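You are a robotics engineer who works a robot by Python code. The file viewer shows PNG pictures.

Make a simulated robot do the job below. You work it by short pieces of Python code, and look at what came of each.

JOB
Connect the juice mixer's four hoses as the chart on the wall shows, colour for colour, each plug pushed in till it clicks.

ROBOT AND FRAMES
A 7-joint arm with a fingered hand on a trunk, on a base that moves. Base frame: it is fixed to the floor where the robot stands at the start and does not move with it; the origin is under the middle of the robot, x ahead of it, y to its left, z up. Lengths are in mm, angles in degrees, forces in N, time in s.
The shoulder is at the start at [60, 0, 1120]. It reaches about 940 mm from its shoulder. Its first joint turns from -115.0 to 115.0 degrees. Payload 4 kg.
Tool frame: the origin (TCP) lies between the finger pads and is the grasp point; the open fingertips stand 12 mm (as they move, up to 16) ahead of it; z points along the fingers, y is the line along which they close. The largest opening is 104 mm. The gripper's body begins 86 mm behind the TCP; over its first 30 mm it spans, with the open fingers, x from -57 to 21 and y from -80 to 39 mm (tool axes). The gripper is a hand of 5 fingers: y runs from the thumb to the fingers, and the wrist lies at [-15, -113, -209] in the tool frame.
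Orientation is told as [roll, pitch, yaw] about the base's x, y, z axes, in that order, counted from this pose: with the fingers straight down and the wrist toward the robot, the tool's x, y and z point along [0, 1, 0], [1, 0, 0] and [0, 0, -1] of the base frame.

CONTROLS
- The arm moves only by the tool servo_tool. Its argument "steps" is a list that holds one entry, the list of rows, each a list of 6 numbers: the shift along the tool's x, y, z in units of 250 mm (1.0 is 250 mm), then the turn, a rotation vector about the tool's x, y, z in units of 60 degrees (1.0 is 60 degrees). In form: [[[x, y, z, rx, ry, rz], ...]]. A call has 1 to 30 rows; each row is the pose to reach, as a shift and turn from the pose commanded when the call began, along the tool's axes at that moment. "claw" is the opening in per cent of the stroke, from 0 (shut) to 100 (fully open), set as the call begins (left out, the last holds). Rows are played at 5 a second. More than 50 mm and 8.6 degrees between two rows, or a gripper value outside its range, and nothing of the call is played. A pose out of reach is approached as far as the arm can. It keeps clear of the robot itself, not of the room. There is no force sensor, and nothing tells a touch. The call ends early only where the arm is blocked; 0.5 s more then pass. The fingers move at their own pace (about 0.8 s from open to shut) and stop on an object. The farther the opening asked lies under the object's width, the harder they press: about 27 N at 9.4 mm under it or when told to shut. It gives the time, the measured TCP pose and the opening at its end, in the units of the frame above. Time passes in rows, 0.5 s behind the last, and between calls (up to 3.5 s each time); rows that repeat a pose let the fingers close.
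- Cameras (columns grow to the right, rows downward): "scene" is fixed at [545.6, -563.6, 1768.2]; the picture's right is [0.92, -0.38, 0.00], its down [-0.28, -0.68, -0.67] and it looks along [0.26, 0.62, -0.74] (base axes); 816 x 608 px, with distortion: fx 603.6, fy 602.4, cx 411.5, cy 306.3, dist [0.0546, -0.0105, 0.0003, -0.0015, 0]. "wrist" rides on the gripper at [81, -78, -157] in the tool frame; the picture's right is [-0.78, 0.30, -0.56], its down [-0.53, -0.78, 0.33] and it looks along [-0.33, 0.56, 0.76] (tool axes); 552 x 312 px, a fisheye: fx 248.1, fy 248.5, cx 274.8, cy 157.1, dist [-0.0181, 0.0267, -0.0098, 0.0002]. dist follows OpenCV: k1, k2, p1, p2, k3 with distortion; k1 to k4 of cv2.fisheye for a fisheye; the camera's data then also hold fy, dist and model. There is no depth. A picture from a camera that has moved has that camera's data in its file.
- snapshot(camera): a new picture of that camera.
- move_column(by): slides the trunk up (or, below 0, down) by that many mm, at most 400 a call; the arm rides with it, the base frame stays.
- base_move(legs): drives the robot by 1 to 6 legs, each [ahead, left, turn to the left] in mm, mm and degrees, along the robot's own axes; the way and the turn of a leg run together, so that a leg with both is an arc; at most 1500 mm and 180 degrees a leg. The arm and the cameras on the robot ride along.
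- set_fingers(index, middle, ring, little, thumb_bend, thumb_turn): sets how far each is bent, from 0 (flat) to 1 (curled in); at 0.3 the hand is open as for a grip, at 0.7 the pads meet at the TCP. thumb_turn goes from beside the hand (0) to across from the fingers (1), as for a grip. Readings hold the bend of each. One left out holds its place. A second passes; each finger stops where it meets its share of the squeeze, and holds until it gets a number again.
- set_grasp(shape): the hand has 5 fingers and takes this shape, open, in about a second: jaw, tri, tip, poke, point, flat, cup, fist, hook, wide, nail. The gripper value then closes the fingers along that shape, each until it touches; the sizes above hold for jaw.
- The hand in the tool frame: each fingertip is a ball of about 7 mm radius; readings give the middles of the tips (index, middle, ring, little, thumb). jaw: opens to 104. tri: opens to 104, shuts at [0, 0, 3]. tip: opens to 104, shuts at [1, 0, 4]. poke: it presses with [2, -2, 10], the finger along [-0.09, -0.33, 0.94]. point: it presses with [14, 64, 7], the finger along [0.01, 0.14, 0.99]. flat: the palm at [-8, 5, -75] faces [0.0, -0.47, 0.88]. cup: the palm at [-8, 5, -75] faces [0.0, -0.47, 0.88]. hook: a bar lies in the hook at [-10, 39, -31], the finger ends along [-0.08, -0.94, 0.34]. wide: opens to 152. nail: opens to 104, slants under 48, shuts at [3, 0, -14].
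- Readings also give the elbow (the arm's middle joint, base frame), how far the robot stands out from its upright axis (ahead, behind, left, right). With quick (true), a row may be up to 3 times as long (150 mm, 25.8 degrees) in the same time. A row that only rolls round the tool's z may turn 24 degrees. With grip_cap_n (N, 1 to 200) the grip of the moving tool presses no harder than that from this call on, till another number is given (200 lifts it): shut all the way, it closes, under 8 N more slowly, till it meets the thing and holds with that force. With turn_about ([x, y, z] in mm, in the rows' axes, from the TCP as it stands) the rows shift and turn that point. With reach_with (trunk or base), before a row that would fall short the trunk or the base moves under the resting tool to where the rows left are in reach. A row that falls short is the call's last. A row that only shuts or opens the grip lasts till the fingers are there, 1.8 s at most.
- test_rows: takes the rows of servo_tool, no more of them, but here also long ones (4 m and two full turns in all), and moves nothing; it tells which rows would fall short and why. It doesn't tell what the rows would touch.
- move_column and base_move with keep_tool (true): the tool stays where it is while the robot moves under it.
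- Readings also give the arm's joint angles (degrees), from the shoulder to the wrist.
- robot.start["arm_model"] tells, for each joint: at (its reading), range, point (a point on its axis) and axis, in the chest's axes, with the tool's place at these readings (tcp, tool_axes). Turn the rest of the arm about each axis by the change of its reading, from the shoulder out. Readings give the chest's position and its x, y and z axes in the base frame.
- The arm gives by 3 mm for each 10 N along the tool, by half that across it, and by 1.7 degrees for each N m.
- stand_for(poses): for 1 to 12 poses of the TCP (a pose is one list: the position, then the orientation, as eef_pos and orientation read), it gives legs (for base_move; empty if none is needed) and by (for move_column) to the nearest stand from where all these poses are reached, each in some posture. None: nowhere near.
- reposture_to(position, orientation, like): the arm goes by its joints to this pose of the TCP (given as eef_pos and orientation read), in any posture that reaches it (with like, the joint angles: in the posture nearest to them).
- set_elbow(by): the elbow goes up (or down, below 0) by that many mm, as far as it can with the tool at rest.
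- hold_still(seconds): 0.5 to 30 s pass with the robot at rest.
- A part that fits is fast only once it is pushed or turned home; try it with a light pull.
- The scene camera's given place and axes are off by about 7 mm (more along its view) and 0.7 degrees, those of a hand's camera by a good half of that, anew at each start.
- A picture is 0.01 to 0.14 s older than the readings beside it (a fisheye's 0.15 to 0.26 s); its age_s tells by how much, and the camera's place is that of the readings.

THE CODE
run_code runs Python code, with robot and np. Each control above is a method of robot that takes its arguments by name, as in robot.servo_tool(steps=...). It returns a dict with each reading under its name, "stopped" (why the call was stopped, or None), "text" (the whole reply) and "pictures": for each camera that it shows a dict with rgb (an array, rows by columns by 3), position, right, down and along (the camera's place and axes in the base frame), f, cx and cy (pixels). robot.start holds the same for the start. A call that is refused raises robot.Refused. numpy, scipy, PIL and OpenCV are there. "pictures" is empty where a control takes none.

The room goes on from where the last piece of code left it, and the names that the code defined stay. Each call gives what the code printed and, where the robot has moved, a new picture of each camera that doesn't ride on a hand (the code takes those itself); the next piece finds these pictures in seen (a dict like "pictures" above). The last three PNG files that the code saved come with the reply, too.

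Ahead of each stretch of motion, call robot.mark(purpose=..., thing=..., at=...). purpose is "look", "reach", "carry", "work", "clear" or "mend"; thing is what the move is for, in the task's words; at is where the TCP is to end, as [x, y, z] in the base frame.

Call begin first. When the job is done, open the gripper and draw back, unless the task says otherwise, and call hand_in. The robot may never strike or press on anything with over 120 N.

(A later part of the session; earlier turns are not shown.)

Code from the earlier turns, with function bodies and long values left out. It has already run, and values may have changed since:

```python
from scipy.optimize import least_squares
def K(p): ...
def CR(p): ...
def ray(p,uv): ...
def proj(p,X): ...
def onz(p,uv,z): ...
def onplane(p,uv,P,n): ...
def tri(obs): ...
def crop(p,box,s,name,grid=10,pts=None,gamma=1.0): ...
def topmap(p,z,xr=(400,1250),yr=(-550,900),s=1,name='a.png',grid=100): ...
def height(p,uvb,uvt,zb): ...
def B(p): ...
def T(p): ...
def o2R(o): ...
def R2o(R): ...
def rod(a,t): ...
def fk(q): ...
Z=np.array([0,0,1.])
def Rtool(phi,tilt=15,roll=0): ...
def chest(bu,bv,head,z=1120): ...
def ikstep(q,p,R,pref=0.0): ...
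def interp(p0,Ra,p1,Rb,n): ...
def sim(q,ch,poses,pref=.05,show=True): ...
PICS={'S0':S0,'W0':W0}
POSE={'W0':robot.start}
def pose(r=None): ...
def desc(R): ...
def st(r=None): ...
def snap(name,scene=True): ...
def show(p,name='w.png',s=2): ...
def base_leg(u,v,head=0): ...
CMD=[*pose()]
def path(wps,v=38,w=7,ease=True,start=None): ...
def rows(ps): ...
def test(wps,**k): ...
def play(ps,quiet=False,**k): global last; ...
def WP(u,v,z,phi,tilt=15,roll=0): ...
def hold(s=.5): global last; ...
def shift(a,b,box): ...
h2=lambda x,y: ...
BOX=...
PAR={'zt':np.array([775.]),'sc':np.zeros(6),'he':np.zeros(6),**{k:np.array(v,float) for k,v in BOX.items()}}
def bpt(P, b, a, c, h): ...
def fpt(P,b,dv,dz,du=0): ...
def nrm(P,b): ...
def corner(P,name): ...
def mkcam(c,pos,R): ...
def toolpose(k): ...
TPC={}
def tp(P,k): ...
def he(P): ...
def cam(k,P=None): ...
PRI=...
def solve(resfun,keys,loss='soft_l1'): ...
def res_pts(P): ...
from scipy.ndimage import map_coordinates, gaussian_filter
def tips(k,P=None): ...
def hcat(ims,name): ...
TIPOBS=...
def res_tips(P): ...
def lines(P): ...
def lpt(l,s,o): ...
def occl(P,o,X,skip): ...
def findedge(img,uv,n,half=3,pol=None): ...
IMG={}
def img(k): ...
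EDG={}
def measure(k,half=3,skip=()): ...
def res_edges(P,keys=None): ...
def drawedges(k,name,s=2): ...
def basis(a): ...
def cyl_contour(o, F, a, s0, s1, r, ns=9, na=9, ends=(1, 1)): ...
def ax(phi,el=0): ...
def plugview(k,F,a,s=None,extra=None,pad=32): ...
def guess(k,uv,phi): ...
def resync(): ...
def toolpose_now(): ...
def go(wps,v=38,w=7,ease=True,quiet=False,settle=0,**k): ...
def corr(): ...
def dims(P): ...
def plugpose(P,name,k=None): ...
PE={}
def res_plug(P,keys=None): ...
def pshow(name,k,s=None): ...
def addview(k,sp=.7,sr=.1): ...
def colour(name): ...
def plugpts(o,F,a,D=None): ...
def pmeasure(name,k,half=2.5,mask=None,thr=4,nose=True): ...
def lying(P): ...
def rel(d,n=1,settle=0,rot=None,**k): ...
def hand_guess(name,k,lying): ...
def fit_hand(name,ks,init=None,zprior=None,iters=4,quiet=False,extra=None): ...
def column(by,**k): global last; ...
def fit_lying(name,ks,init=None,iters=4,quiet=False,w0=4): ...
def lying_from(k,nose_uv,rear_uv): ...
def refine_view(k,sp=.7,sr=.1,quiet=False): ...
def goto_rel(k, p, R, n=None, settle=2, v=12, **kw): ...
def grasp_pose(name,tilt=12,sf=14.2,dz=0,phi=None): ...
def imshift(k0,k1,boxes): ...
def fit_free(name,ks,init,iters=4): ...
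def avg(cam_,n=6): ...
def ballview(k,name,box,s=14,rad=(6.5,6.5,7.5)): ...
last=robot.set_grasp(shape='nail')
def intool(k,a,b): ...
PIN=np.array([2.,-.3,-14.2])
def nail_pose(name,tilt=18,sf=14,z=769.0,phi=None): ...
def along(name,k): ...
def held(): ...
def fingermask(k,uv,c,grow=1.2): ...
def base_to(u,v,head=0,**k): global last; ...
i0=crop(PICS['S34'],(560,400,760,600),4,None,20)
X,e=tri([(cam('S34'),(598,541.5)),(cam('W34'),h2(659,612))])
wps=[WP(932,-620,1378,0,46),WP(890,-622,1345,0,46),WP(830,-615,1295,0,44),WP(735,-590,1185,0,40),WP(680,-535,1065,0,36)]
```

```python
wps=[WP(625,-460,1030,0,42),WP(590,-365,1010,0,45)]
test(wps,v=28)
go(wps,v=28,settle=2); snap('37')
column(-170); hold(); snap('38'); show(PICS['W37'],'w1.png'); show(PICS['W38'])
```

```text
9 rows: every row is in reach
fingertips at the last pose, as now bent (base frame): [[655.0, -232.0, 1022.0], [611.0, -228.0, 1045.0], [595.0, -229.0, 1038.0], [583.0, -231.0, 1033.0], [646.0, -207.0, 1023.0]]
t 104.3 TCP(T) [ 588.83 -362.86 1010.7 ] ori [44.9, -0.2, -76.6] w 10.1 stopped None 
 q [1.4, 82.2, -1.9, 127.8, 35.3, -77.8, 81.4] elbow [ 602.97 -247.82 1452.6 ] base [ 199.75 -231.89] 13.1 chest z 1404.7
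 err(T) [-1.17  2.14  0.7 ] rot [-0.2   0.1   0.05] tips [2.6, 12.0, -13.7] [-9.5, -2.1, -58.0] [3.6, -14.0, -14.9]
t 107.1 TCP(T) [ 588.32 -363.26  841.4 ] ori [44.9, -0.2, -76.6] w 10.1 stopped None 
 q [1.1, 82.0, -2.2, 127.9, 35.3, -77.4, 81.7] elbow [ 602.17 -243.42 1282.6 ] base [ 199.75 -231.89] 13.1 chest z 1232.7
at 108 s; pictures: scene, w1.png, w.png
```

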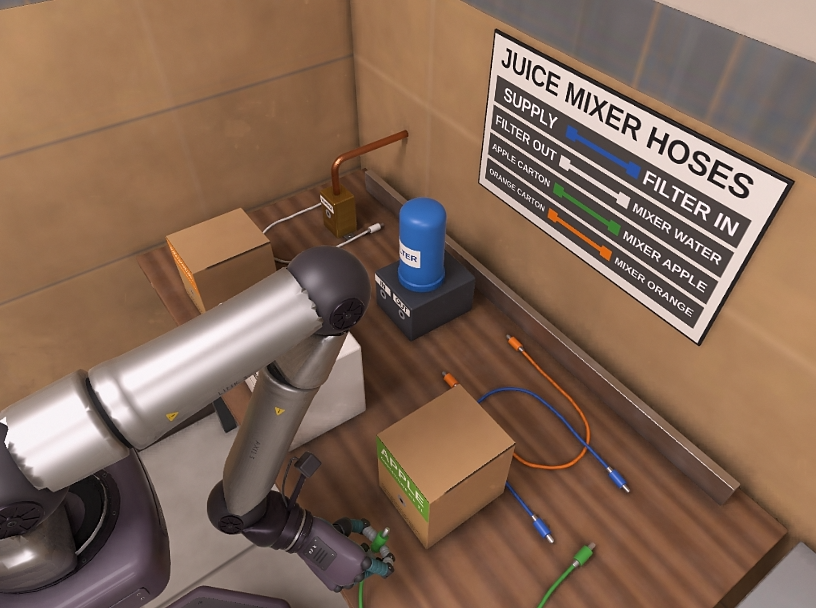

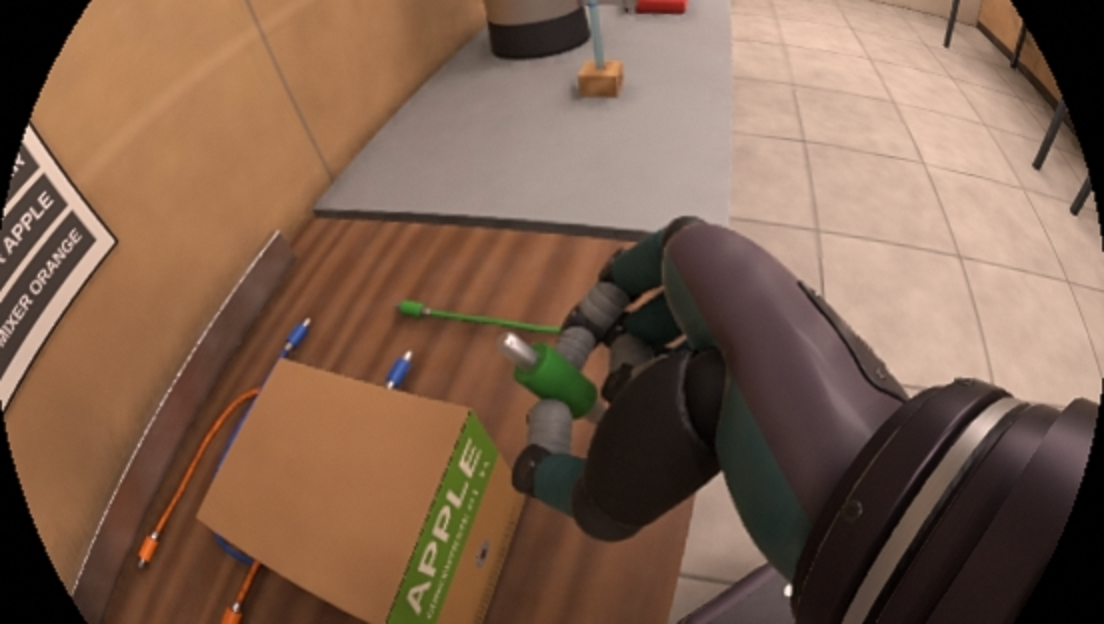

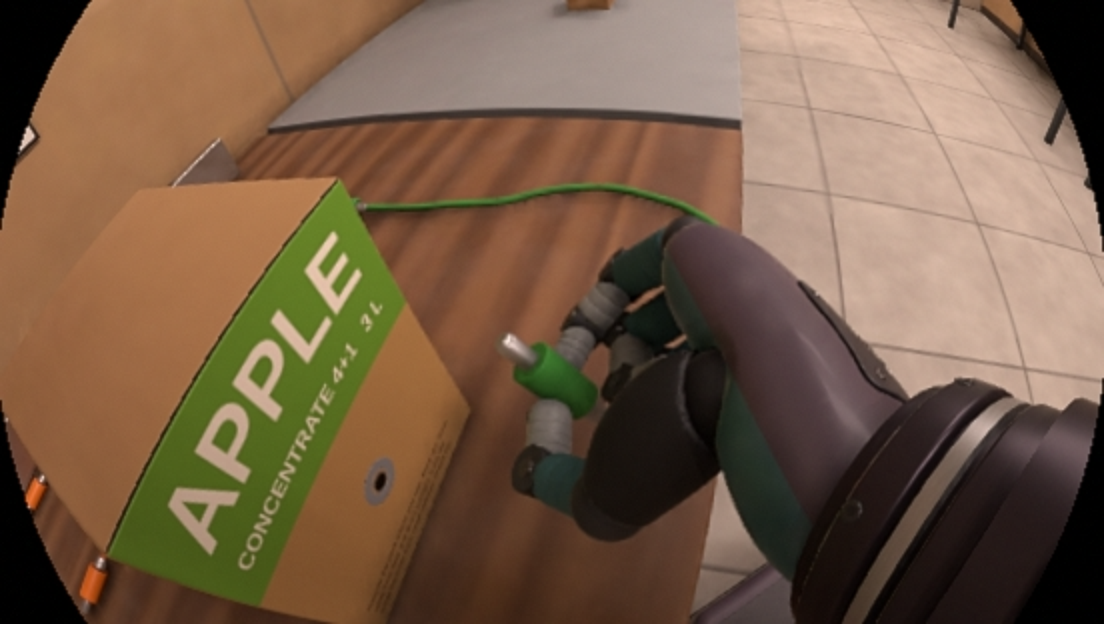

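```python
def avgsnap(name,n=6):
    for c,pre in (('wrist','W'),('scene','S')):
        ims=[robot.snapshot(camera=c)['pictures'][c] for i in range(n)]
        d=dict(ims[0]); d['rgb']=np.mean([i['rgb'].astype(float) for i in ims],0).round().astype(np.uint8); PICS[pre+name]=d; POSE[pre+name]={k:v for k,v in last.items() if k!='pictures'}
        IMG.pop(pre+name,None); TPC.pop(pre+name,None)
avgsnap('39')
hcat([crop(PICS['W39'],(170,220,210,260),14,None,10,gamma=.8),crop(PICS['W39'],(240,158,305,223),9,None,10,gamma=.7)],'a.png')
hcat([crop(PICS['S39'],(385,485,420,520),15,None,10,gamma=.8),crop(PICS['S39'],(345,510,405,590),9,None,10,gamma=.8)],'b.png')
```

```text
at 112 s; pictures: a.png, b.png
```

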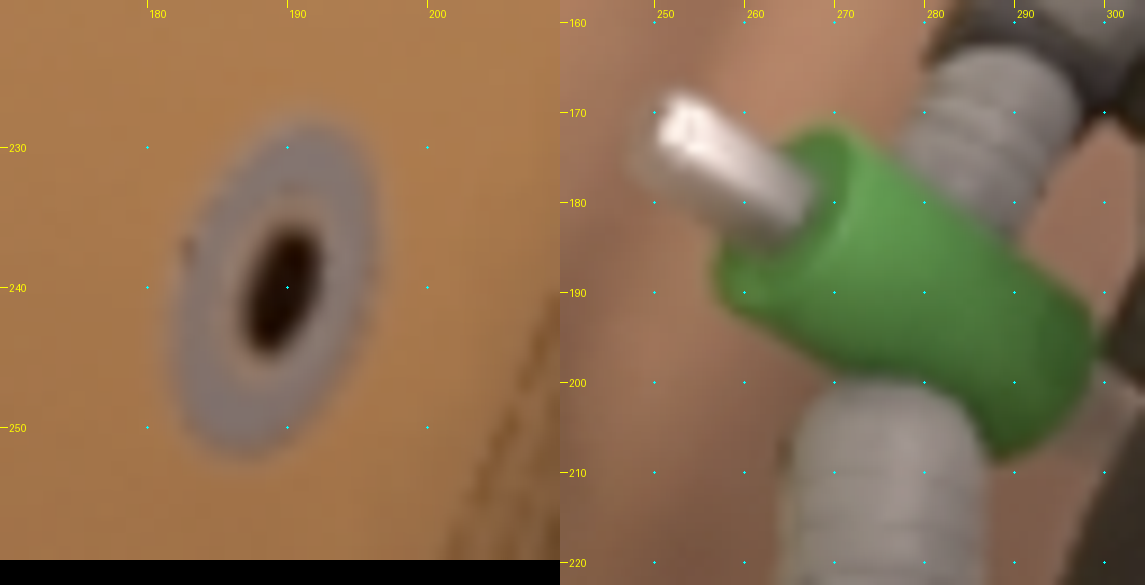

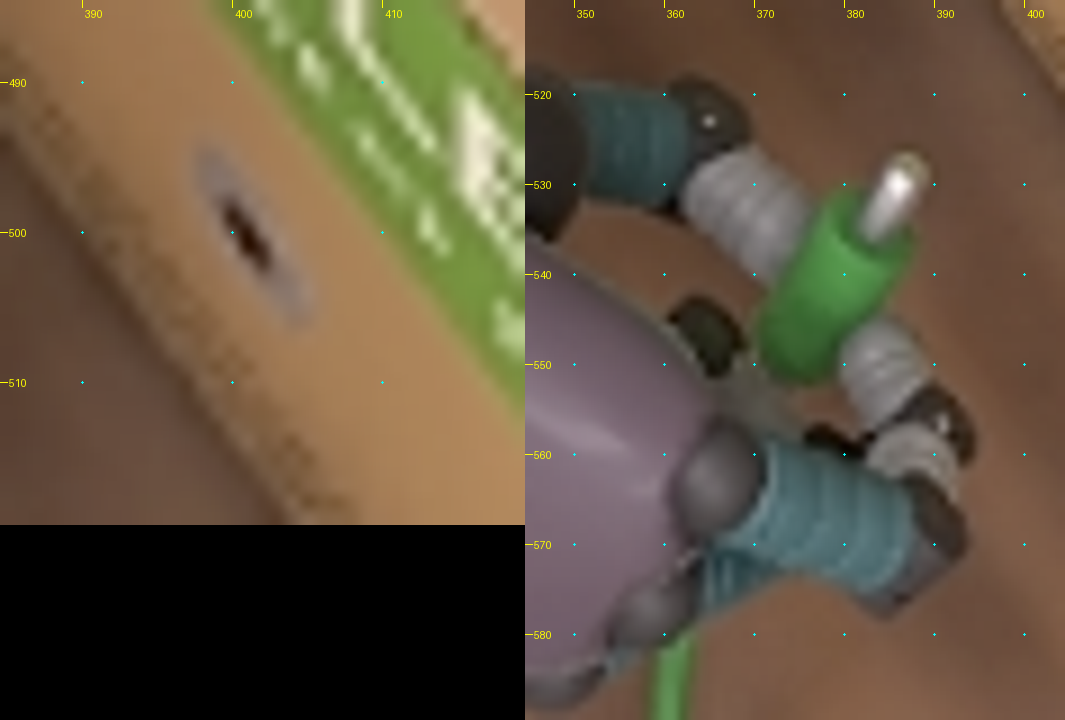

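```python
import time
def gn(blocks,keys,iters=4,c=1.5):
    keys=[k for k in keys if any(k in b[1] for b in blocks)]
    idx=dict(zip(keys,np.cumsum([0]+[len(PAR[k]) for k in keys]))); N=sum(len(PAR[k]) for k in keys)
    for it in range(iters):
        H=np.eye(N)*1e-6; g=np.zeros(N)
        for f,dep in blocks:
            dep=[k for k in dep if k in idx]
            if not dep: continue
            r=np.atleast_1d(f(PAR))
            if not len(r): continue
            cols=[];J=[]
            for k in dep:
                for i in range(len(PAR[k])):
                    P=dict(PAR); P[k]=PAR[k].copy(); P[k][i]+=1e-3; J.append((np.atleast_1d(f(P))-r)/1e-3); cols.append(idx[k]+i)
            J=np.array(J).T; w=1/np.sqrt(1+(r/c)**2)
            H[np.ix_(cols,cols)]+=J.T@(J*w[:,None]); g[cols]+=J.T@(w*r)
        for k in keys:
            s=slice(idx[k],idx[k]+len(PAR[k]))
            if k in PRI: w=1/np.array(PRI[k])**2; H[s,s]+=np.diag(w); g[s]+=w*(PAR[k]-MEAN.get(k,0))
        d=np.linalg.solve(H,-g)
        for k in keys: PAR[k]=PAR[k]+d[idx[k]:idx[k]+len(PAR[k])]
    sd=np.sqrt(np.abs(np.diag(np.linalg.inv(H)))); return {k:sd[idx[k]:idx[k]+len(PAR[k])] for k in keys}
MEAN={}
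for b in BOX: MEAN[b]=PAR[b].copy(); PRI[b]=[20,20,2,10,10,10]
MEAN['pl']=np.array([26,8.1,14,4.]); PRI['pl']=[2,1,2,.01]
def camdep(k): return ['sc'] if k[0]=='S' else ['he','d'+k]
# sockets: box, offset to the left, height
SOCK={'A':'apple','OC':'orange','MW':'mixer','MO':'mixer','MA':'mixer','IN':'filter','OUT':'filter','SUP':'supply'}
def sock(P,s): return fpt(P,SOCK[s],P['s'+s][0],P['s'+s][1],P['s'+s][2])
def sockinit(s,k,uv):
    b=SOCK[s]; c=bpt(PAR,b,0,0,0); n=nrm(PAR,b); X=onplane(cam(k),uv,c,n)-c; PAR['s'+s]=np.array([X@np.cross(Z,n),X[2],0]); MEAN['s'+s]=PAR['s'+s].copy(); PRI['s'+s]=[20,20,.5]
    print(s,PAR['s'+s],T(sock(PAR,s)))
for s,k,uv in [('A','W39',(189.6,240.2)),('SUP','W2',h2(442,127)),('IN','W1',h2(242,80)),('OUT','W1',h2(284,109)),('OC','S0',(191.5,292)),('MW','W0',(27,55.5)),('MO','W0',(48.5,65.5)),('MA','W0',(72.5,76.5))]:
    if k=='W39': refine_view(k,1,.15)
    sockinit(s,k,uv)
SD=dict(rh=4.3,ri=6.3,ro=11.5,h=.6)
def smeasure(s,k,search=2.,rad=14,mask=None,ret=False):
    c=cam(k); X=sock(PAR,s); n=nrm(PAR,SOCK[s]); l=np.cross(Z,n); o=c['position']; uv0=proj(c,X)
    th=np.linspace(0,6.28,24); ring=proj(c,X+rad*(np.outer(np.cos(th),l)+np.outer(np.sin(th),Z)))
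    x0,y0=np.floor(ring.min(0)-5).astype(int); x1,y1=np.ceil(ring.max(0)+5).astype(int); Hh,Ww=c['rgb'].shape[:2]
    x0=max(x0,0);y0=max(y0,0);x1=min(x1,Ww-1);y1=min(y1,Hh-1); ss=6
    gx,gy=np.meshgrid(x0+(np.arange((x1-x0+1)*ss)+.5)/ss-.5,y0+(np.arange((y1-y0+1)*ss)+.5)/ss-.5); d=ray(c,np.c_[gx.ravel(),gy.ravel()])
    def rr(h): Q=o+d*(((X-n*h-o)@n)/(d@n))[:,None]; return np.linalg.norm(Q-(X-n*h),axis=1).reshape(gx.shape)
    r0,r1=rr(0),rr(SD['h']); mr=((r1>SD['ri'])&(r1<SD['ro']))|((r0>SD['ri'])&(r0<SD['ro'])); mh=(r0<SD['rh'])&~mr
    M=[gaussian_filter(m.astype(float),.72*ss) for m in (mr,mh)]; win=gaussian_filter((r0<rad).astype(float),.8*ss)[ss//2::ss,ss//2::ss]>.12
    py,px=np.nonzero(win)
    if mask is not None: m=mask(np.c_[px+x0,py+y0]); py,px=py[m],px[m]
    I=c['rgb'][py+y0,px+x0].astype(float)
    def res(t):
        A=np.stack([np.ones(len(px)),px-px.mean(),py-py.mean()]+[map_coordinates(m,[(py-t[1]+.5)*ss-.5,(px-t[0]+.5)*ss-.5],order=1,mode='nearest') for m in M],1)
        return (I-A@np.linalg.lstsq(A,I,rcond=None)[0]).ravel()
    G=[np.array([a,b]) for a in np.arange(-search,search+.01,.5) for b in np.arange(-search,search+.01,.5)]
    t=G[int(np.argmin([(res(t)**2).sum() for t in G]))]
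    r=least_squares(lambda e:res(t+e*.1+0),np.zeros(2),diff_step=None,jac=lambda e:np.stack([(res(t+e*.1+dd)-res(t+e*.1-dd)) for dd in np.eye(2)*.05],1)); t=t+r.x*.1
    q=np.sqrt((res(t)**2).mean())/I.std(0).mean()
    return uv0+t,t,q
SOBS={}
def sadd(s,k,sig=.15,**kw):
    uv,t,q=smeasure(s,k,**kw); SOBS[s,k]=(uv,sig); print(s,k,uv,'shift',t,'misfit',round(q,2))
for k in ['W32','W36','W37','W39']: refine_view(k,1,.15)
for s,ks in {'A':['S0','W0','W1','W37','W39'],'SUP':['S0','W2','W3'],'IN':['S0','W1'],'OUT':['S0','W1'],'MW':['W0'],'MO':['W0'],'MA':['W0']}.items():
    for k in ks: sadd(s,k,search=2.5)
```

```text
W39 d [ 0.38  0.56  1.13  0.06 -0.04  0.01] 47 0.1
A [-0.25 56.84  0.  ] [ 655.87 -315.48  819.72]
SUP [-1.19 56.08  0.  ] [937.93 402.29 818.97]
IN [37.16 54.16  0.  ] [893.82  94.82 817.05]
OUT [-34.49  55.23   0.  ] [892.52  23.19 818.12]
OC [ 2.  54.8  0. ] [560.22 337.64 817.68]
MW [71.98 56.19  0.  ] [558.51  89.62 819.08]
MO [ 0.19 56.3   0.  ] [555.82  17.88 819.18]
MA [-71.29  56.64   0.  ] [553.13 -53.55 819.53]
W32 d [ 0.67  0.07 -1.5   0.06  0.2   0.03] 107 0.13
W37 d [ 0.09  1.07  0.73  0.1  -0.14  0.11] 55 0.07
W39 d [ 0.38  0.56  1.13  0.06 -0.04  0.01] 47 0.1
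A S0 [400.97 500.22] shift [-0.73 -0.37] misfit 0.4
A W0 [192.35  84.74] shift [-0.03  0.01] misfit 0.21
A W1 [215.03 221.07] shift [-0.16  0.59] misfit 0.3
A W37 [241.3  276.58] shift [0.3  0.17] misfit 0.27
A W39 [189.62 240.23] shift [0.02 0.03] misfit 0.22
SUP S0 [327.71 213.52] shift [-0.85 -0.16] misfit 0.76
SUP W2 [220.17  62.79] shift [-0.58 -0.46] misfit 0.56
SUP W3 [311.05 172.64] shift [-0.35 -0.84] misfit 0.61
IN S0 [382.74 293.68] shift [-0.31 -0.6 ] misfit 0.45
IN W1 [120.72  39.43] shift [-0.03 -0.32] misfit 0.26
OUT S0 [401.19 314.14] shift [-0.27  0.06] misfit 0.66
OUT W1 [141.85  54.44] shift [0.1  0.19] misfit 0.32
MW W0 [27.08 55.54] shift [0.08 0.04] misfit 0.27
MO W0 [48.58 65.6 ] shift [0.08 0.1 ] misfit 0.27
MA W0 [72.81 76.68] shift [0.31 0.18] misfit 0.18
at 112 s; pictures: none, as the robot has not moved
```

```python
PAR['sh']=np.array([56.,71.5])
NOM={'A':0,'OC':0,'SUP':0,'MO':0,'MW':1,'MA':-1,'IN':.5,'OUT':-.5}
def blocks_all(edge_keys=None):
    Bk=[]
    geo=['zt','rr','chart']+list(BOX)
    for k in (edge_keys or EDG):
        if not EDG[k]: continue
        used=set(e[0][0] for e in EDG[k])
        Bk.append((lambda P,k=k:res_edges(P,[k]),camdep(k)+['zt']+[g for g in geo if g in used]+(['rr'] if 'mixer' in used else [])))
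    Bk.append((lambda P:res_pts(P)*.4,['sc','he','zt','dW0','dW1','dW2','dW3','dW4']+list(BOX)))
    for k,i,uv in TIPOBS: Bk.append((lambda P,k=k,i=i,uv=uv:(proj(cam(k,P),tips('W'+k[1:],P)[i])-uv)/.6,list(set(camdep(k)+['dW'+k[1:]]))))
    for (s,k),(uv,sig) in SOBS.items(): Bk.append((lambda P,s=s,k=k,uv=uv,sig=sig:(proj(cam(k,P),sock(P,s))-uv)/sig,camdep(k)+['s'+s,SOCK[s],'zt']))
    for s in SOCK: Bk.append((lambda P,s=s:np.array([P['s'+s][0]-NOM[s]*P['sh'][1],P['s'+s][1]-P['sh'][0]])/.6,['s'+s,'sh']))
    return Bk
def plugblocks(name,ks):
    return [(lambda P,k=k:res_plug(P,[(name,k)]),list(set(camdep(k)+[name,'pl']+(['dW'+k[1:]] if name[0]=='h' else [])))) for k in ks]
for k in list(EDG):
    if k not in ['S0','W0','W1','W2','W3','W4','W5','W6','W7','W10','W11','W17','W18','W27','W32','W36','W37','W39']: del EDG[k]
for k in SOBS:
    if k[1] in ('S0',) or k[0]=='SUP': SOBS[k]=(SOBS[k][0],.25)
PAR['hG39']=np.array([19.,-2.5,-22,0,-18]); PAR['hG27']=np.array([20.,-2,-17,0,-3]); PAR['hG26']=np.array([20.,-2,-15,0,10])
HV={'hG39':['W39','S39'],'hG27':['W27','S27'],'hG26':['W26','S26']}
t0=time.time()
for it in range(3):
    for n,ks in HV.items():
        for k in ks: pmeasure(n,k,3 if it==0 else 2,nose=k[0]=='W')
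    pb=sum([plugblocks(n,ks) for n,ks in HV.items()],[])
    if it==0: gn(pb,list(HV),3); continue
    for k in EDG: measure(k,2)
    sd=gn(blocks_all()+pb,[k for k in PAR if k!='table'],3)
print(time.time()-t0)
for k in sd: print(k,PAR[k],sd[k])
for (s,k),(uv,sig) in SOBS.items(): print(s,k,proj(cam(k),sock(PAR,s))-uv)
hcat([pshow('hG39','W39'),pshow('hG39','S39'),pshow('hG27','S27')],'a.png')
```

```text
30.18644666671753
zt [763.61] [1.76]
sc [ 3.55 -6.42 -3.94  0.29 -0.66  0.16] [1.34 1.11 1.42 0.06 0.07 0.06]
he [-0.75 -2.6  -1.65  0.03 -0.12  0.33] [0.4  0.35 0.52 0.06 0.06 0.07]
apple [ 655.78 -315.47    0.28  168.98  138.91  165.3 ] [0.62 0.5  0.14 0.46 0.37 1.6 ]
orange [560.68 335.5    0.39 168.61 138.69 165.73] [0.52 0.48 0.12 0.4  0.36 1.67]
mixer [555.99  18.12  -2.2  169.44 229.74 195.15] [0.49 0.43 0.12 0.73 1.03 1.8 ]
filter [893.22  57.81  -1.15 168.32 137.49  98.97] [0.7  0.67 0.29 0.74 0.7  1.72]
supply [938.22 404.59   0.61  58.24  67.15 105.21] [0.79 1.07 0.79 0.58 0.99 1.72]
dW0 [-0.11 -0.26  0.14  0.02  0.01 -0.04] [0.61 0.59 0.6  0.08 0.08 0.08]
dW1 [-0.72  0.31 -0.03  0.11 -0.06  0.07] [0.59 0.65 0.65 0.09 0.1  0.08]
dW2 [-0.58  0.47  0.14 -0.07 -0.1   0.02] [0.55 0.51 0.69 0.11 0.09 0.07]
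dW3 [-0.48 -3.21  1.02  0.12  0.   -0.26] [0.67 1.18 0.92 0.29 0.19 0.13]
dW4 [-1.19  0.85  3.24 -0.09  0.08 -0.16] [0.65 0.84 0.84 0.17 0.19 0.19]
dW5 [ 0.1   0.73  0.18  0.03 -0.04 -0.01] [0.45 0.4  0.47 0.09 0.09 0.08]
chart [1175.53 -155.39    0.29  573.47  973.75 1307.37] [0.98 0.63 0.1  0.83 1.05 0.76]
rr [4.06] [2.11]
pl [26.94  8.14 12.81  4.  ] [0.26 0.06 0.23 0.01]
dW6 [-0.17  0.56  0.53  0.02 -0.01 -0.02] [0.35 0.42 0.47 0.1  0.09 0.08]
dW7 [-0.89 -0.73 -0.49 -0.01 -0.01  0.04] [0.41 0.4  0.45 0.1  0.09 0.09]
dW10 [-0.24  0.27  0.39  0.03  0.06 -0.01] [0.53 0.5  0.58 0.09 0.08 0.08]
dW11 [ 0.65  0.4   0.26  0.04 -0.04 -0.09] [0.34 0.37 0.49 0.09 0.09 0.08]
dW17 [ 0.29  0.17 -0.08  0.03 -0.01 -0.01] [0.46 0.43 0.45 0.09 0.09 0.08]
dW18 [-0.55 -0.49 -0.17 -0.01 -0.    0.06] [0.34 0.36 0.47 0.09 0.09 0.07]
dW26 [ 0.49 -0.57 -0.64  0.    0.01 -0.  ] [0.5  0.62 0.59 0.1  0.1  0.1 ]
dW27 [ 0.35 -0.35 -0.2  -0.04 -0.03 -0.02] [0.45 0.51 0.54 0.08 0.08 0.08]
hG26 [ 21.36  -1.9  -13.96   1.08  13.59] [0.61 0.72 1.27 2.05 3.33]
hG27 [ 19.71  -1.04 -14.23  -1.37   2.94] [0.51 0.64 1.07 1.24 1.77]
dW32 [ 0.58  0.29 -0.15 -0.02  0.09  0.1 ] [0.82 0.75 0.71 0.08 0.09 0.07]
dW39 [ 0.13  0.15 -0.06  0.01  0.04 -0.  ] [0.58 0.53 0.63 0.11 0.12 0.14]
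sA [-0.09 55.56 -0.6 ] [0.21 1.62 0.32]
sSUP [ 0.07 55.15 -0.32] [0.54 1.66 0.43]
sIN [36.47 55.48 -0.2 ] [0.48 1.66 0.41]
sOUT [-35.74  55.32  -0.26] [0.48 1.65 0.43]
sOC [ 0.   55.33  0.  ] [0.6  1.72 0.5 ]
sMW [71.93 55.27  0.04] [0.58 1.69 0.41]
sMO [-0.05 55.24 -0.07] [0.46 1.68 0.39]
sMA [-72.1  55.3  -0. ] [0.48 1.68 0.4 ]
dW37 [-0.15  0.44  0.02  0.08 -0.13  0.06] [0.6  0.6  0.65 0.12 0.11 0.09]
sh [55.33 72.05] [1.61 0.52]
hG39 [ 18.76  -1.23 -19.26  -4.   -11.17] [0.4  0.42 0.76 0.69 1.14]
A S0 [ 0.2  -0.01]
A W0 [0.01 0.02]
A W1 [ 0.05 -0.12]
A W37 [-0.02  0.02]
A W39 [0.03 0.03]
SUP S0 [ 0.19 -0.17]
SUP W2 [0.02 0.1 ]
SUP W3 [ 0.   -0.05]
IN S0 [0.15 0.02]
IN W1 [0.02 0.03]
OUT S0 [ 0.18 -0.1 ]
OUT W1 [0.01 0.04]
MW W0 [-0.02 -0.01]
MO W0 [-0.   -0.02]
MA W0 [-0.01 -0.01]
at 112 s; pictures: a.png
```

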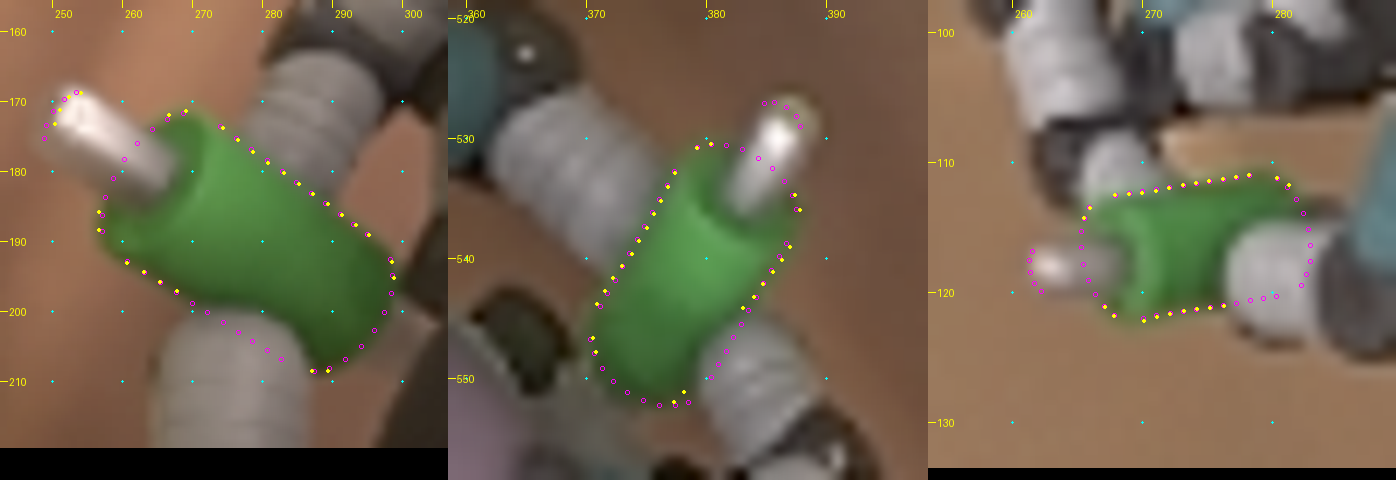

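```python
def pinch(): t=np.array(last['fingertips']); return (t[0]+t[4])/2
def PP(u,v,z,phi,tilt,roll=0,pin=None):
    R=Rtool(phi,tilt,roll); return B([u,v,z])-R@(PIN if pin is None else pin),R
PIN=np.array([3.,-.8,-14.3])
def sync(k):
    # use the refined pose of picture k as the stand-in for the commanded pose
    CMD[0],CMD[1]=tp(PAR,k)
sync('W39')
robot.mark(purpose='work',thing='green hose plug, levelled on the table',at=PP(603,-317,770,0,22)[0].tolist())
wps=[PP(600,-330,812,0,28),PP(603,-317,786,0,22),PP(603,-317,776,0,22)]
test(wps,v=16,w=5)
ps=path(wps,v=16,w=5); p,R=PP(603,-317,770,0,22); ps+=[((ps[-1][0]+p)/2,R),(p,R),(p,R),(p,R)]
play(ps); avgsnap('40',4); refine_view('W40')
print(T(tips('W40')[[0,4]]))
PAR['hG']=np.array([19.5,-1.5,-10,-2,20]); fit_hand('hG',['W40','S40']); F,a=plugpose(PAR,'hG','W40'); print(T(F),T(a))
hcat([pshow('hG','W40'),pshow('hG','S40')],'a.png'); show(PICS['W40'])
```

```text
8 rows: every row is in reach
fingertips at the last pose, as now bent (base frame): [[663.0, -181.0, 776.0], [633.0, -174.0, 812.0], [615.0, -175.0, 812.0], [602.0, -178.0, 812.0], [656.0, -156.0, 776.0]]
t 115.2 TCP(T) [ 605.15 -317.92  755.6 ] ori [21.9, 0.1, -76.7] w 0.1 stopped None 
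 q [-4.4, 81.8, 2.3, 113.0, 56.8, -51.1, 50.6] elbow [ 601.31 -211.97 1284.8 ] base [ 199.75 -231.89] 13.1 chest z 1232.7
 err(T) [-0.43 -0.12 -0.02] rot [ 0.1   0.1  -0.05] tips [4.9, 2.4, -14.9] [-8.9, -1.9, -60.2] [3.5, -7.6, -15.9]
W40 d [ 0.93  0.3  -0.   -0.    0.01  0.02] 16 0.07
[[ 605.78 -319.63  771.19]
 [ 604.1  -309.64  771.62]]
numpy/_core/fromnumeric.py:3860: RuntimeWarning: Mean of empty slice.
  return _methods._mean(a, axis=axis, dtype=dtype,
numpy/_core/_methods.py:144: RuntimeWarning: invalid value encountered in scalar divide
  ret = ret.dtype.type(ret / rcount)
hG [ 20.58  -2.73 -10.17  -4.78  20.33] sd [ 1.46  1.68  3.83 13.12  7.77] rms [nan, 0.12] n [0, 4]
[ 622.08 -314.5   772.69] [1.   0.08 0.03]
at 115 s; pictures: scene, a.png, w.png
```

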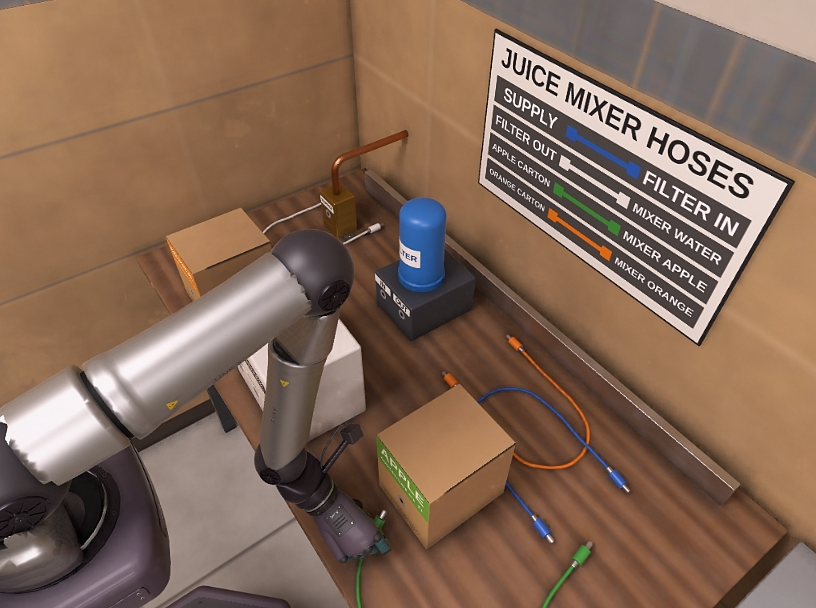

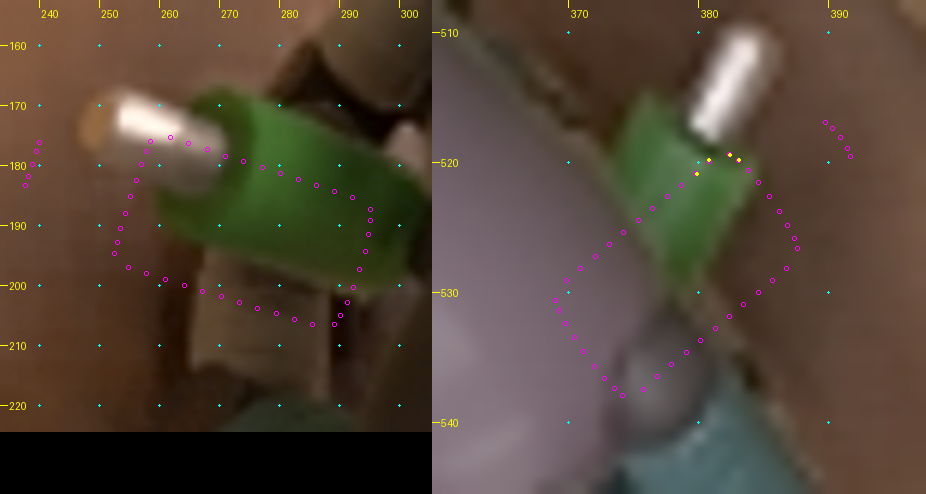

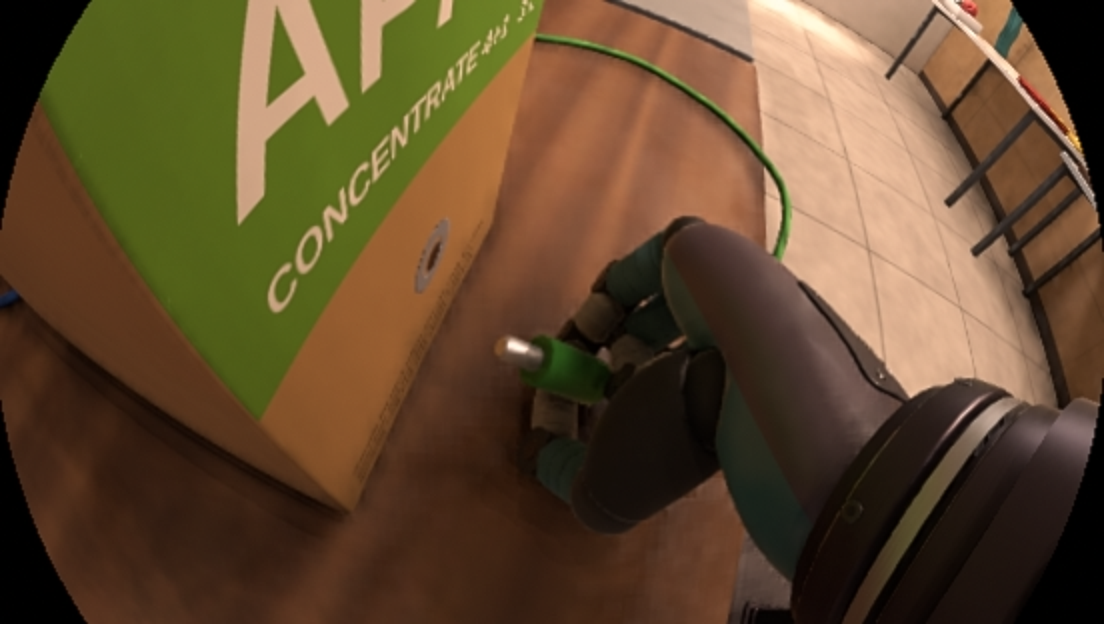

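```python
robot.mark(purpose='mend',thing='green hose plug',at=CMD[0].tolist())
rel([0,0,0],1,settle=3,claw=30); hold(.5); avgsnap('41',3); refine_view('W41')
print(T(tips('W41')[[0,4]]))
hcat([crop(PICS['W41'],(220,140,330,240),6,None,10,gamma=.6),crop(PICS['S41'],(350,495,410,565),9,None,10,gamma=.8)],'a.png')
```

```text
t 116.8 TCP(T) [ 605.27 -317.84  755.5 ] ori [21.9, 0.1, -76.7] w 31.8 stopped None 
 q [-4.4, 81.8, 2.3, 113.0, 56.7, -51.1, 50.7] elbow [ 601.31 -211.97 1284.8 ] base [ 199.75 -231.89] 13.1 chest z 1232.7
 err(T) [-0.31 -0.04 -0.12] rot [ 0.1   0.1  -0.05] tips [2.4, 23.6, -14.0] [-9.2, -2.4, -47.2] [2.0, -24.3, -15.2]
W41 d [ 0.97  0.31  0.   -0.    0.    0.02] 16 0.06
[[ 603.97 -340.83  769.3 ]
 [ 603.13 -292.93  770.37]]
at 117 s; pictures: scene, a.png
```

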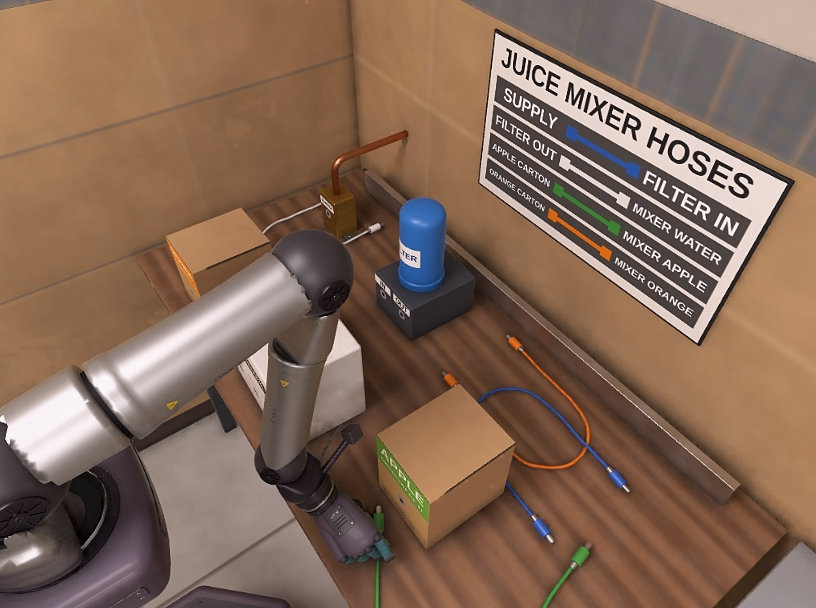

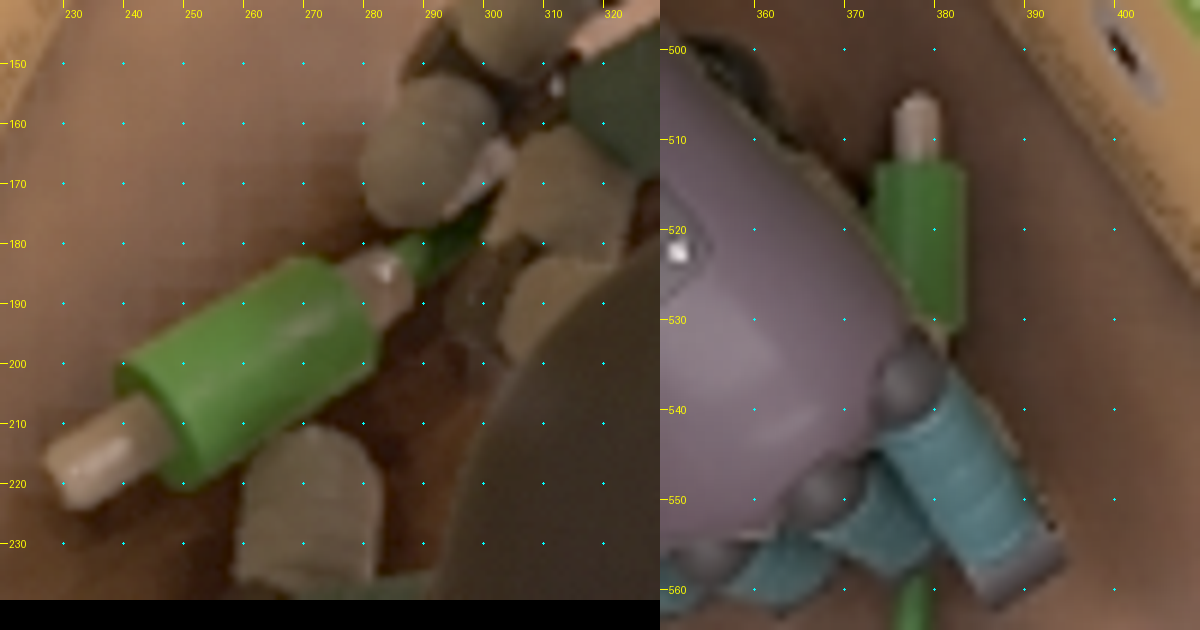

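```python
PAR['zt'][0]=763.2
fit_lying('G2d',['W41','S41'],lying_from('W41',(228,218),(287,186)),w0=5)
hcat([pshow('G2d',k) for k in ['W41','S41']],'a.png')
print('idx PIP',intool('39',(307,131),(390,566)),'idx MCP',intool('39',(343,118),(366,563)))
show(PICS['W41'])
```

```text
G2d [ 621.29 -296.72  771.77   54.3    -0.39] sd [0.28 0.37 0.56 0.81 1.46] rms [0.5, 0.52] n [24, 22]
idx PIP (array([ 10.35,  44.35, -37.07]), array([1.1, 1.1])) idx MCP (array([ 11.23,  30.89, -78.86]), array([0.39, 0.39]))
at 117 s; pictures: a.png, w.png
```

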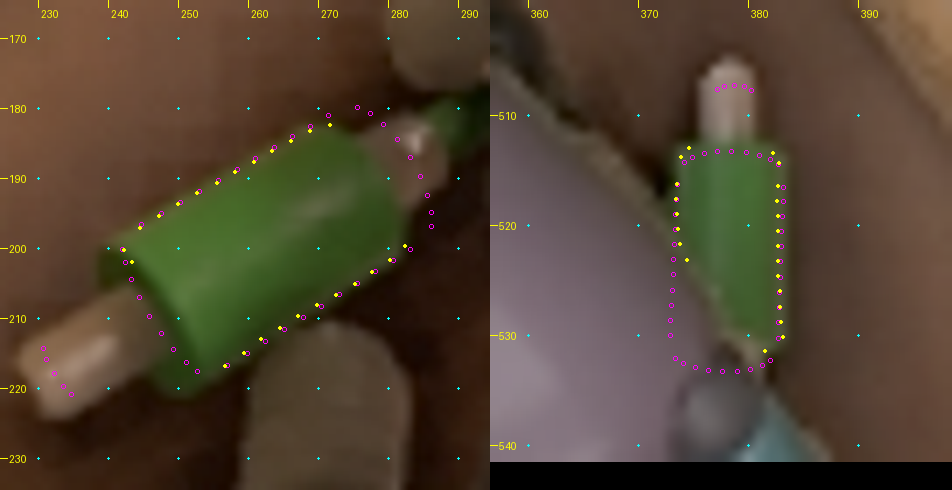

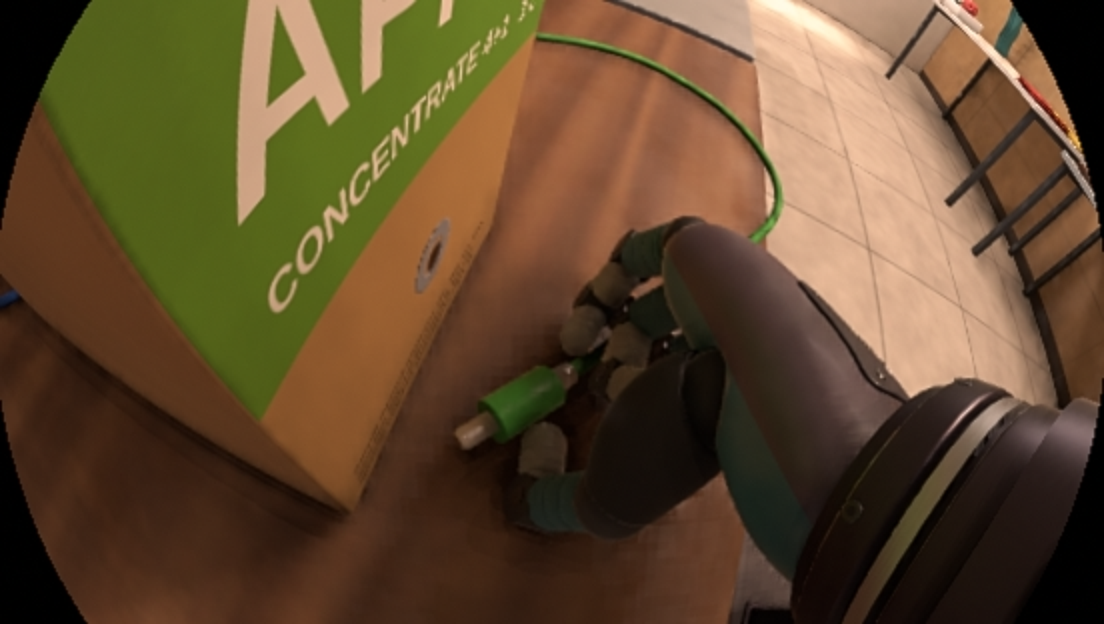

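```python
PAR['G2d'][:2]+=np.array([np.cos(np.radians(54)),np.sin(np.radians(54))])*2
sync('W41')
PIN=np.array([2.6,-.6,-14.4])
x=PAR['G2d']; c=np.array(x[:3])-15.5*T(ax(x[3])); print(c)
wps=[PP(c[0]-5,c[1]-4,771.5,20,21),PP(c[0],c[1],769.8,39,20)]
go(wps,v=10,w=6,settle=2,claw=27); avgsnap('42',3); refine_view('W42')
fit_lying('G2d',['W42','S42'],w0=3); along('G2d','W42')
hcat([ballview('W42','G2d',(225,140,325,240),6,(6.5,0,7.5)),ballview('S42','G2d',(355,495,405,545),12,(6.5,0,7.5))],'a.png')
```

```text
[ 613.42 -307.69  771.77]
t 119.4 TCP(T) [ 615.25 -306.96  755.6 ] ori [20.0, -0.3, -37.6] w 27.9 stopped None 
 q [-2.9, 84.5, -8.7, 117.8, 13.4, -59.6, 51.8] elbow [ 605.9  -218.61 1267.7 ] base [ 199.75 -231.89] 13.1 chest z 1232.7
 err(T) [-0.48 -0.36  0.22] rot [-0.23 -0.19  0.05] tips [2.1, 20.6, -13.9] [-9.2, -2.4, -47.2] [1.6, -22.2, -15.2]
W42 d [-0.86 -0.59  0.    0.02 -0.02 -0.02] 18 0.08
G2d [ 620.61 -293.43  771.13   57.51    0.51] sd [4.48 6.96 0.54 1.12 1.57] rms [0.3, nan] n [20, 0]
tips rel. plug front (along, left, up): index,thumb [[-24.4, -20.4, -1.2], [-11.7, 20.5, -0.5]] z [769.7 770.5]
at 119 s; pictures: scene, a.png
```

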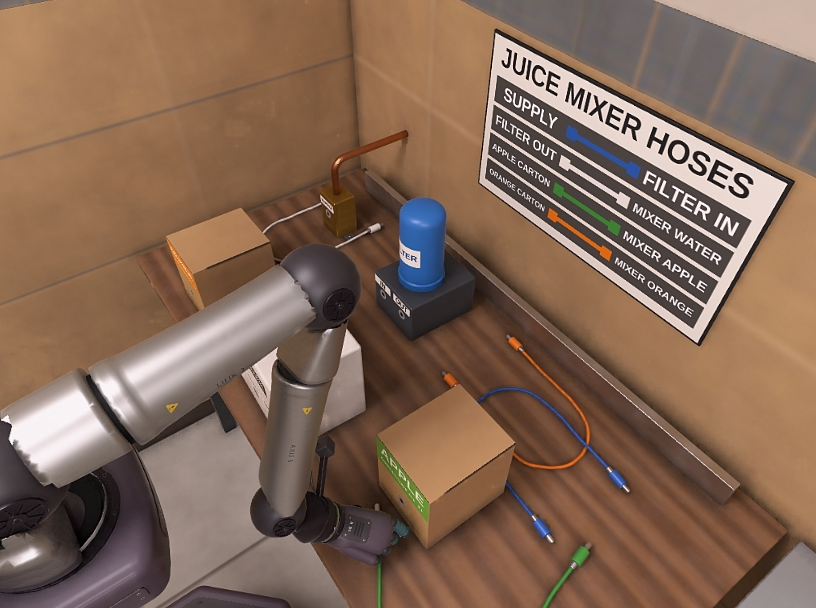

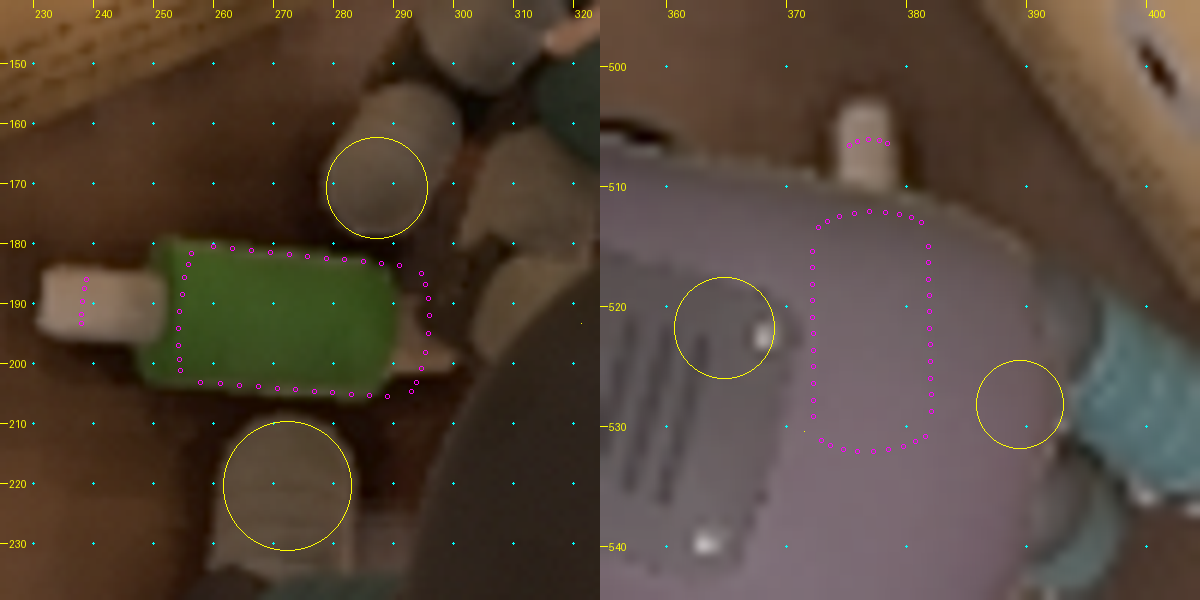

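```python
def pmeasure(name,k,half=2.5,mask=None,thr=3,nose=True,coarse=0):
    c=cam(k); F,a=plugpose(PAR,name,k); X,Tn=plugpts(c['position'],F,a,dims(PAR)); uv=proj(c,X); t=proj(c,X+.1*Tn)-uv; t/=np.linalg.norm(t,axis=1)[:,None]; n=np.c_[-t[:,1],t[:,0]]
    ctr=proj(c,F-a*13); n*=np.sign(((uv-ctr)*n).sum(1))[:,None]
    sc=img(k)@colour(name); ci=np.repeat(sc[...,None],3,2)
    vis=~occl(PAR,c['position'],X+(c['position']-X)*.06,None)
    if 'W'+k[1:] in POSE and k!='S0': vis&=~fingermask(k,uv,c)
    if coarse:
        m=vis.copy(); m[40:]=False; w=np.ones(len(uv)); w[22:]=1.5; best=(-1e9,); sg=gaussian_filter(sc,.6)
        S=np.stack(np.meshgrid(np.arange(-coarse,coarse+.1,1.),np.arange(-coarse,coarse+.1,1.)),-1).reshape(-1,2)
        for an in np.radians(np.arange(-15,16,3)):
            Rm=np.array([[np.cos(an),-np.sin(an)],[np.sin(an),np.cos(an)]]); u2=(uv-ctr)@Rm.T+ctr; n2=n@Rm.T
            f=lambda q:map_coordinates(sg,[q[...,1],q[...,0]],order=1,mode='nearest')
            s=((f(u2[m]-1.3*n2[m]+S[:,None])-f(u2[m]+1.3*n2[m]+S[:,None]))*w[m]).sum(1); i=s.argmax()
            if s[i]>best[0]: best=(s[i],u2+S[i],n2)
        uv,n=best[1],best[2]
    q,g=findedge(ci,uv,n,half,-1); q2,g2=findedge(img(k),uv[40:],n[40:],half); q[40:]=q2; g[40:]=g2*.3*nose
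    ok=(g>thr)&(g>.25*np.percentile(g[:22],80))&vis
    ok[22+9+2:22+9+7]=False; ok[22+2:22+7]=False
    if callable(mask): ok&=mask(uv)
    PE[name,k]=(ok,q,n)
def fit_plug(name,ks,init=None,coarse=8,extra=None,quiet=False,nose=False,masks={},pri=None):
    if init is not None: PAR[name]=np.array(init,float)
    MEAN[name]=PAR[name].copy(); PRI[name]=pri or ([6,5,4,12,12] if name[0]=='h' else [15,15,8,25,8])
    for it in range(4):
        for k in ks: pmeasure(name,k,2.5 if it==0 else 2,nose=nose and k[0]=='W' and it>1,coarse=(coarse if k[0]=='W' else min(coarse,3)) if it==0 else 0,mask=masks.get(k))
        Bk=[(lambda P,k=k:res_plug(P,[(name,k)]),[name]) for k in ks]
        if name[0]!='h': Bk.append((lambda P:np.array([P[name][4]/1.,(P[name][2]-P['pl'][1]-P['zt'][0])/.4]),[name]))
        if extra: Bk.append((extra,[name]))
        sd=gn(Bk,[name],3)
    if not quiet: print(name,PAR[name],'sd',sd[name],'rms',[round(float(np.sqrt(np.mean((res_plug(PAR,[(name,k)])*.5)**2))),2) for k in ks if PE[name,k][0].any()],'n',[int(PE[name,k][0].sum()) for k in ks])
PAR['pl'][:3]=[26.6,8.2,14]
fit_plug('G2d',['W42']); along('G2d','W42')
p,R=tp(PAR,'W42'); print('PIP',T(p+R@[10,49,-37]),'MCP',T(p+R@[12,33,-79]))
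hcat([pshow('G2d','W42')],'a.png')
```

```text
G2d [ 622.65 -289.75  771.31   58.09    0.51] sd [0.2  0.26 0.38 0.8  1.  ] rms [0.46] n [29]
tips rel. plug front (along, left, up): index,thumb [[-28.8, -20.4, -1.4], [-15.7, 20.4, -0.7]] z [769.7 770.5]
PIP [ 642.13 -347.24  794.22] MCP [ 622.21 -342.53  834.28]
at 119 s; pictures: a.png
```

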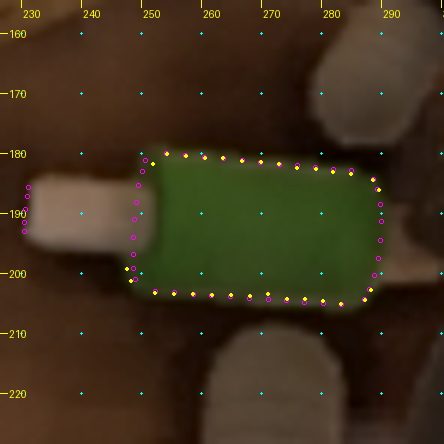

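```python
rel([1.2,7.5,0],2,settle=2); avgsnap('43',3); refine_view('W43')
fit_plug('G2d',['W43']); along('G2d','W43')
hcat([ballview('W43','G2d',(225,140,325,240),6,(6.5,0,7.5))],'a.png')
```

```text
t 120.3 TCP(T) [ 615.03 -298.78  755.5 ] ori [20.0, -0.2, -37.7] w 27.9 stopped None 
 q [-3.9, 84.3, -7.9, 117.7, 15.1, -59.3, 51.3] elbow [ 603.99 -213.22 1268.7 ] base [ 199.75 -231.89] 13.1 chest z 1232.7
 err(T) [-1.9   0.31  0.12] rot [-0.16 -0.13 -0.05] tips [2.1, 20.6, -13.9] [-9.2, -2.4, -47.2] [1.6, -22.2, -15.2]
W43 d [ 0.1   0.08  0.    0.01 -0.01  0.  ] 18 0.14
G2d [ 622.84 -286.18  771.31   59.73    0.39] sd [0.2  0.25 0.38 0.79 0.99] rms [0.35] n [30]
tips rel. plug front (along, left, up): index,thumb [[-24.2, -18.1, -1.8], [-9.8, 22.2, -1.0]] z [769.4 770.3]
at 120 s; pictures: scene, a.png
```

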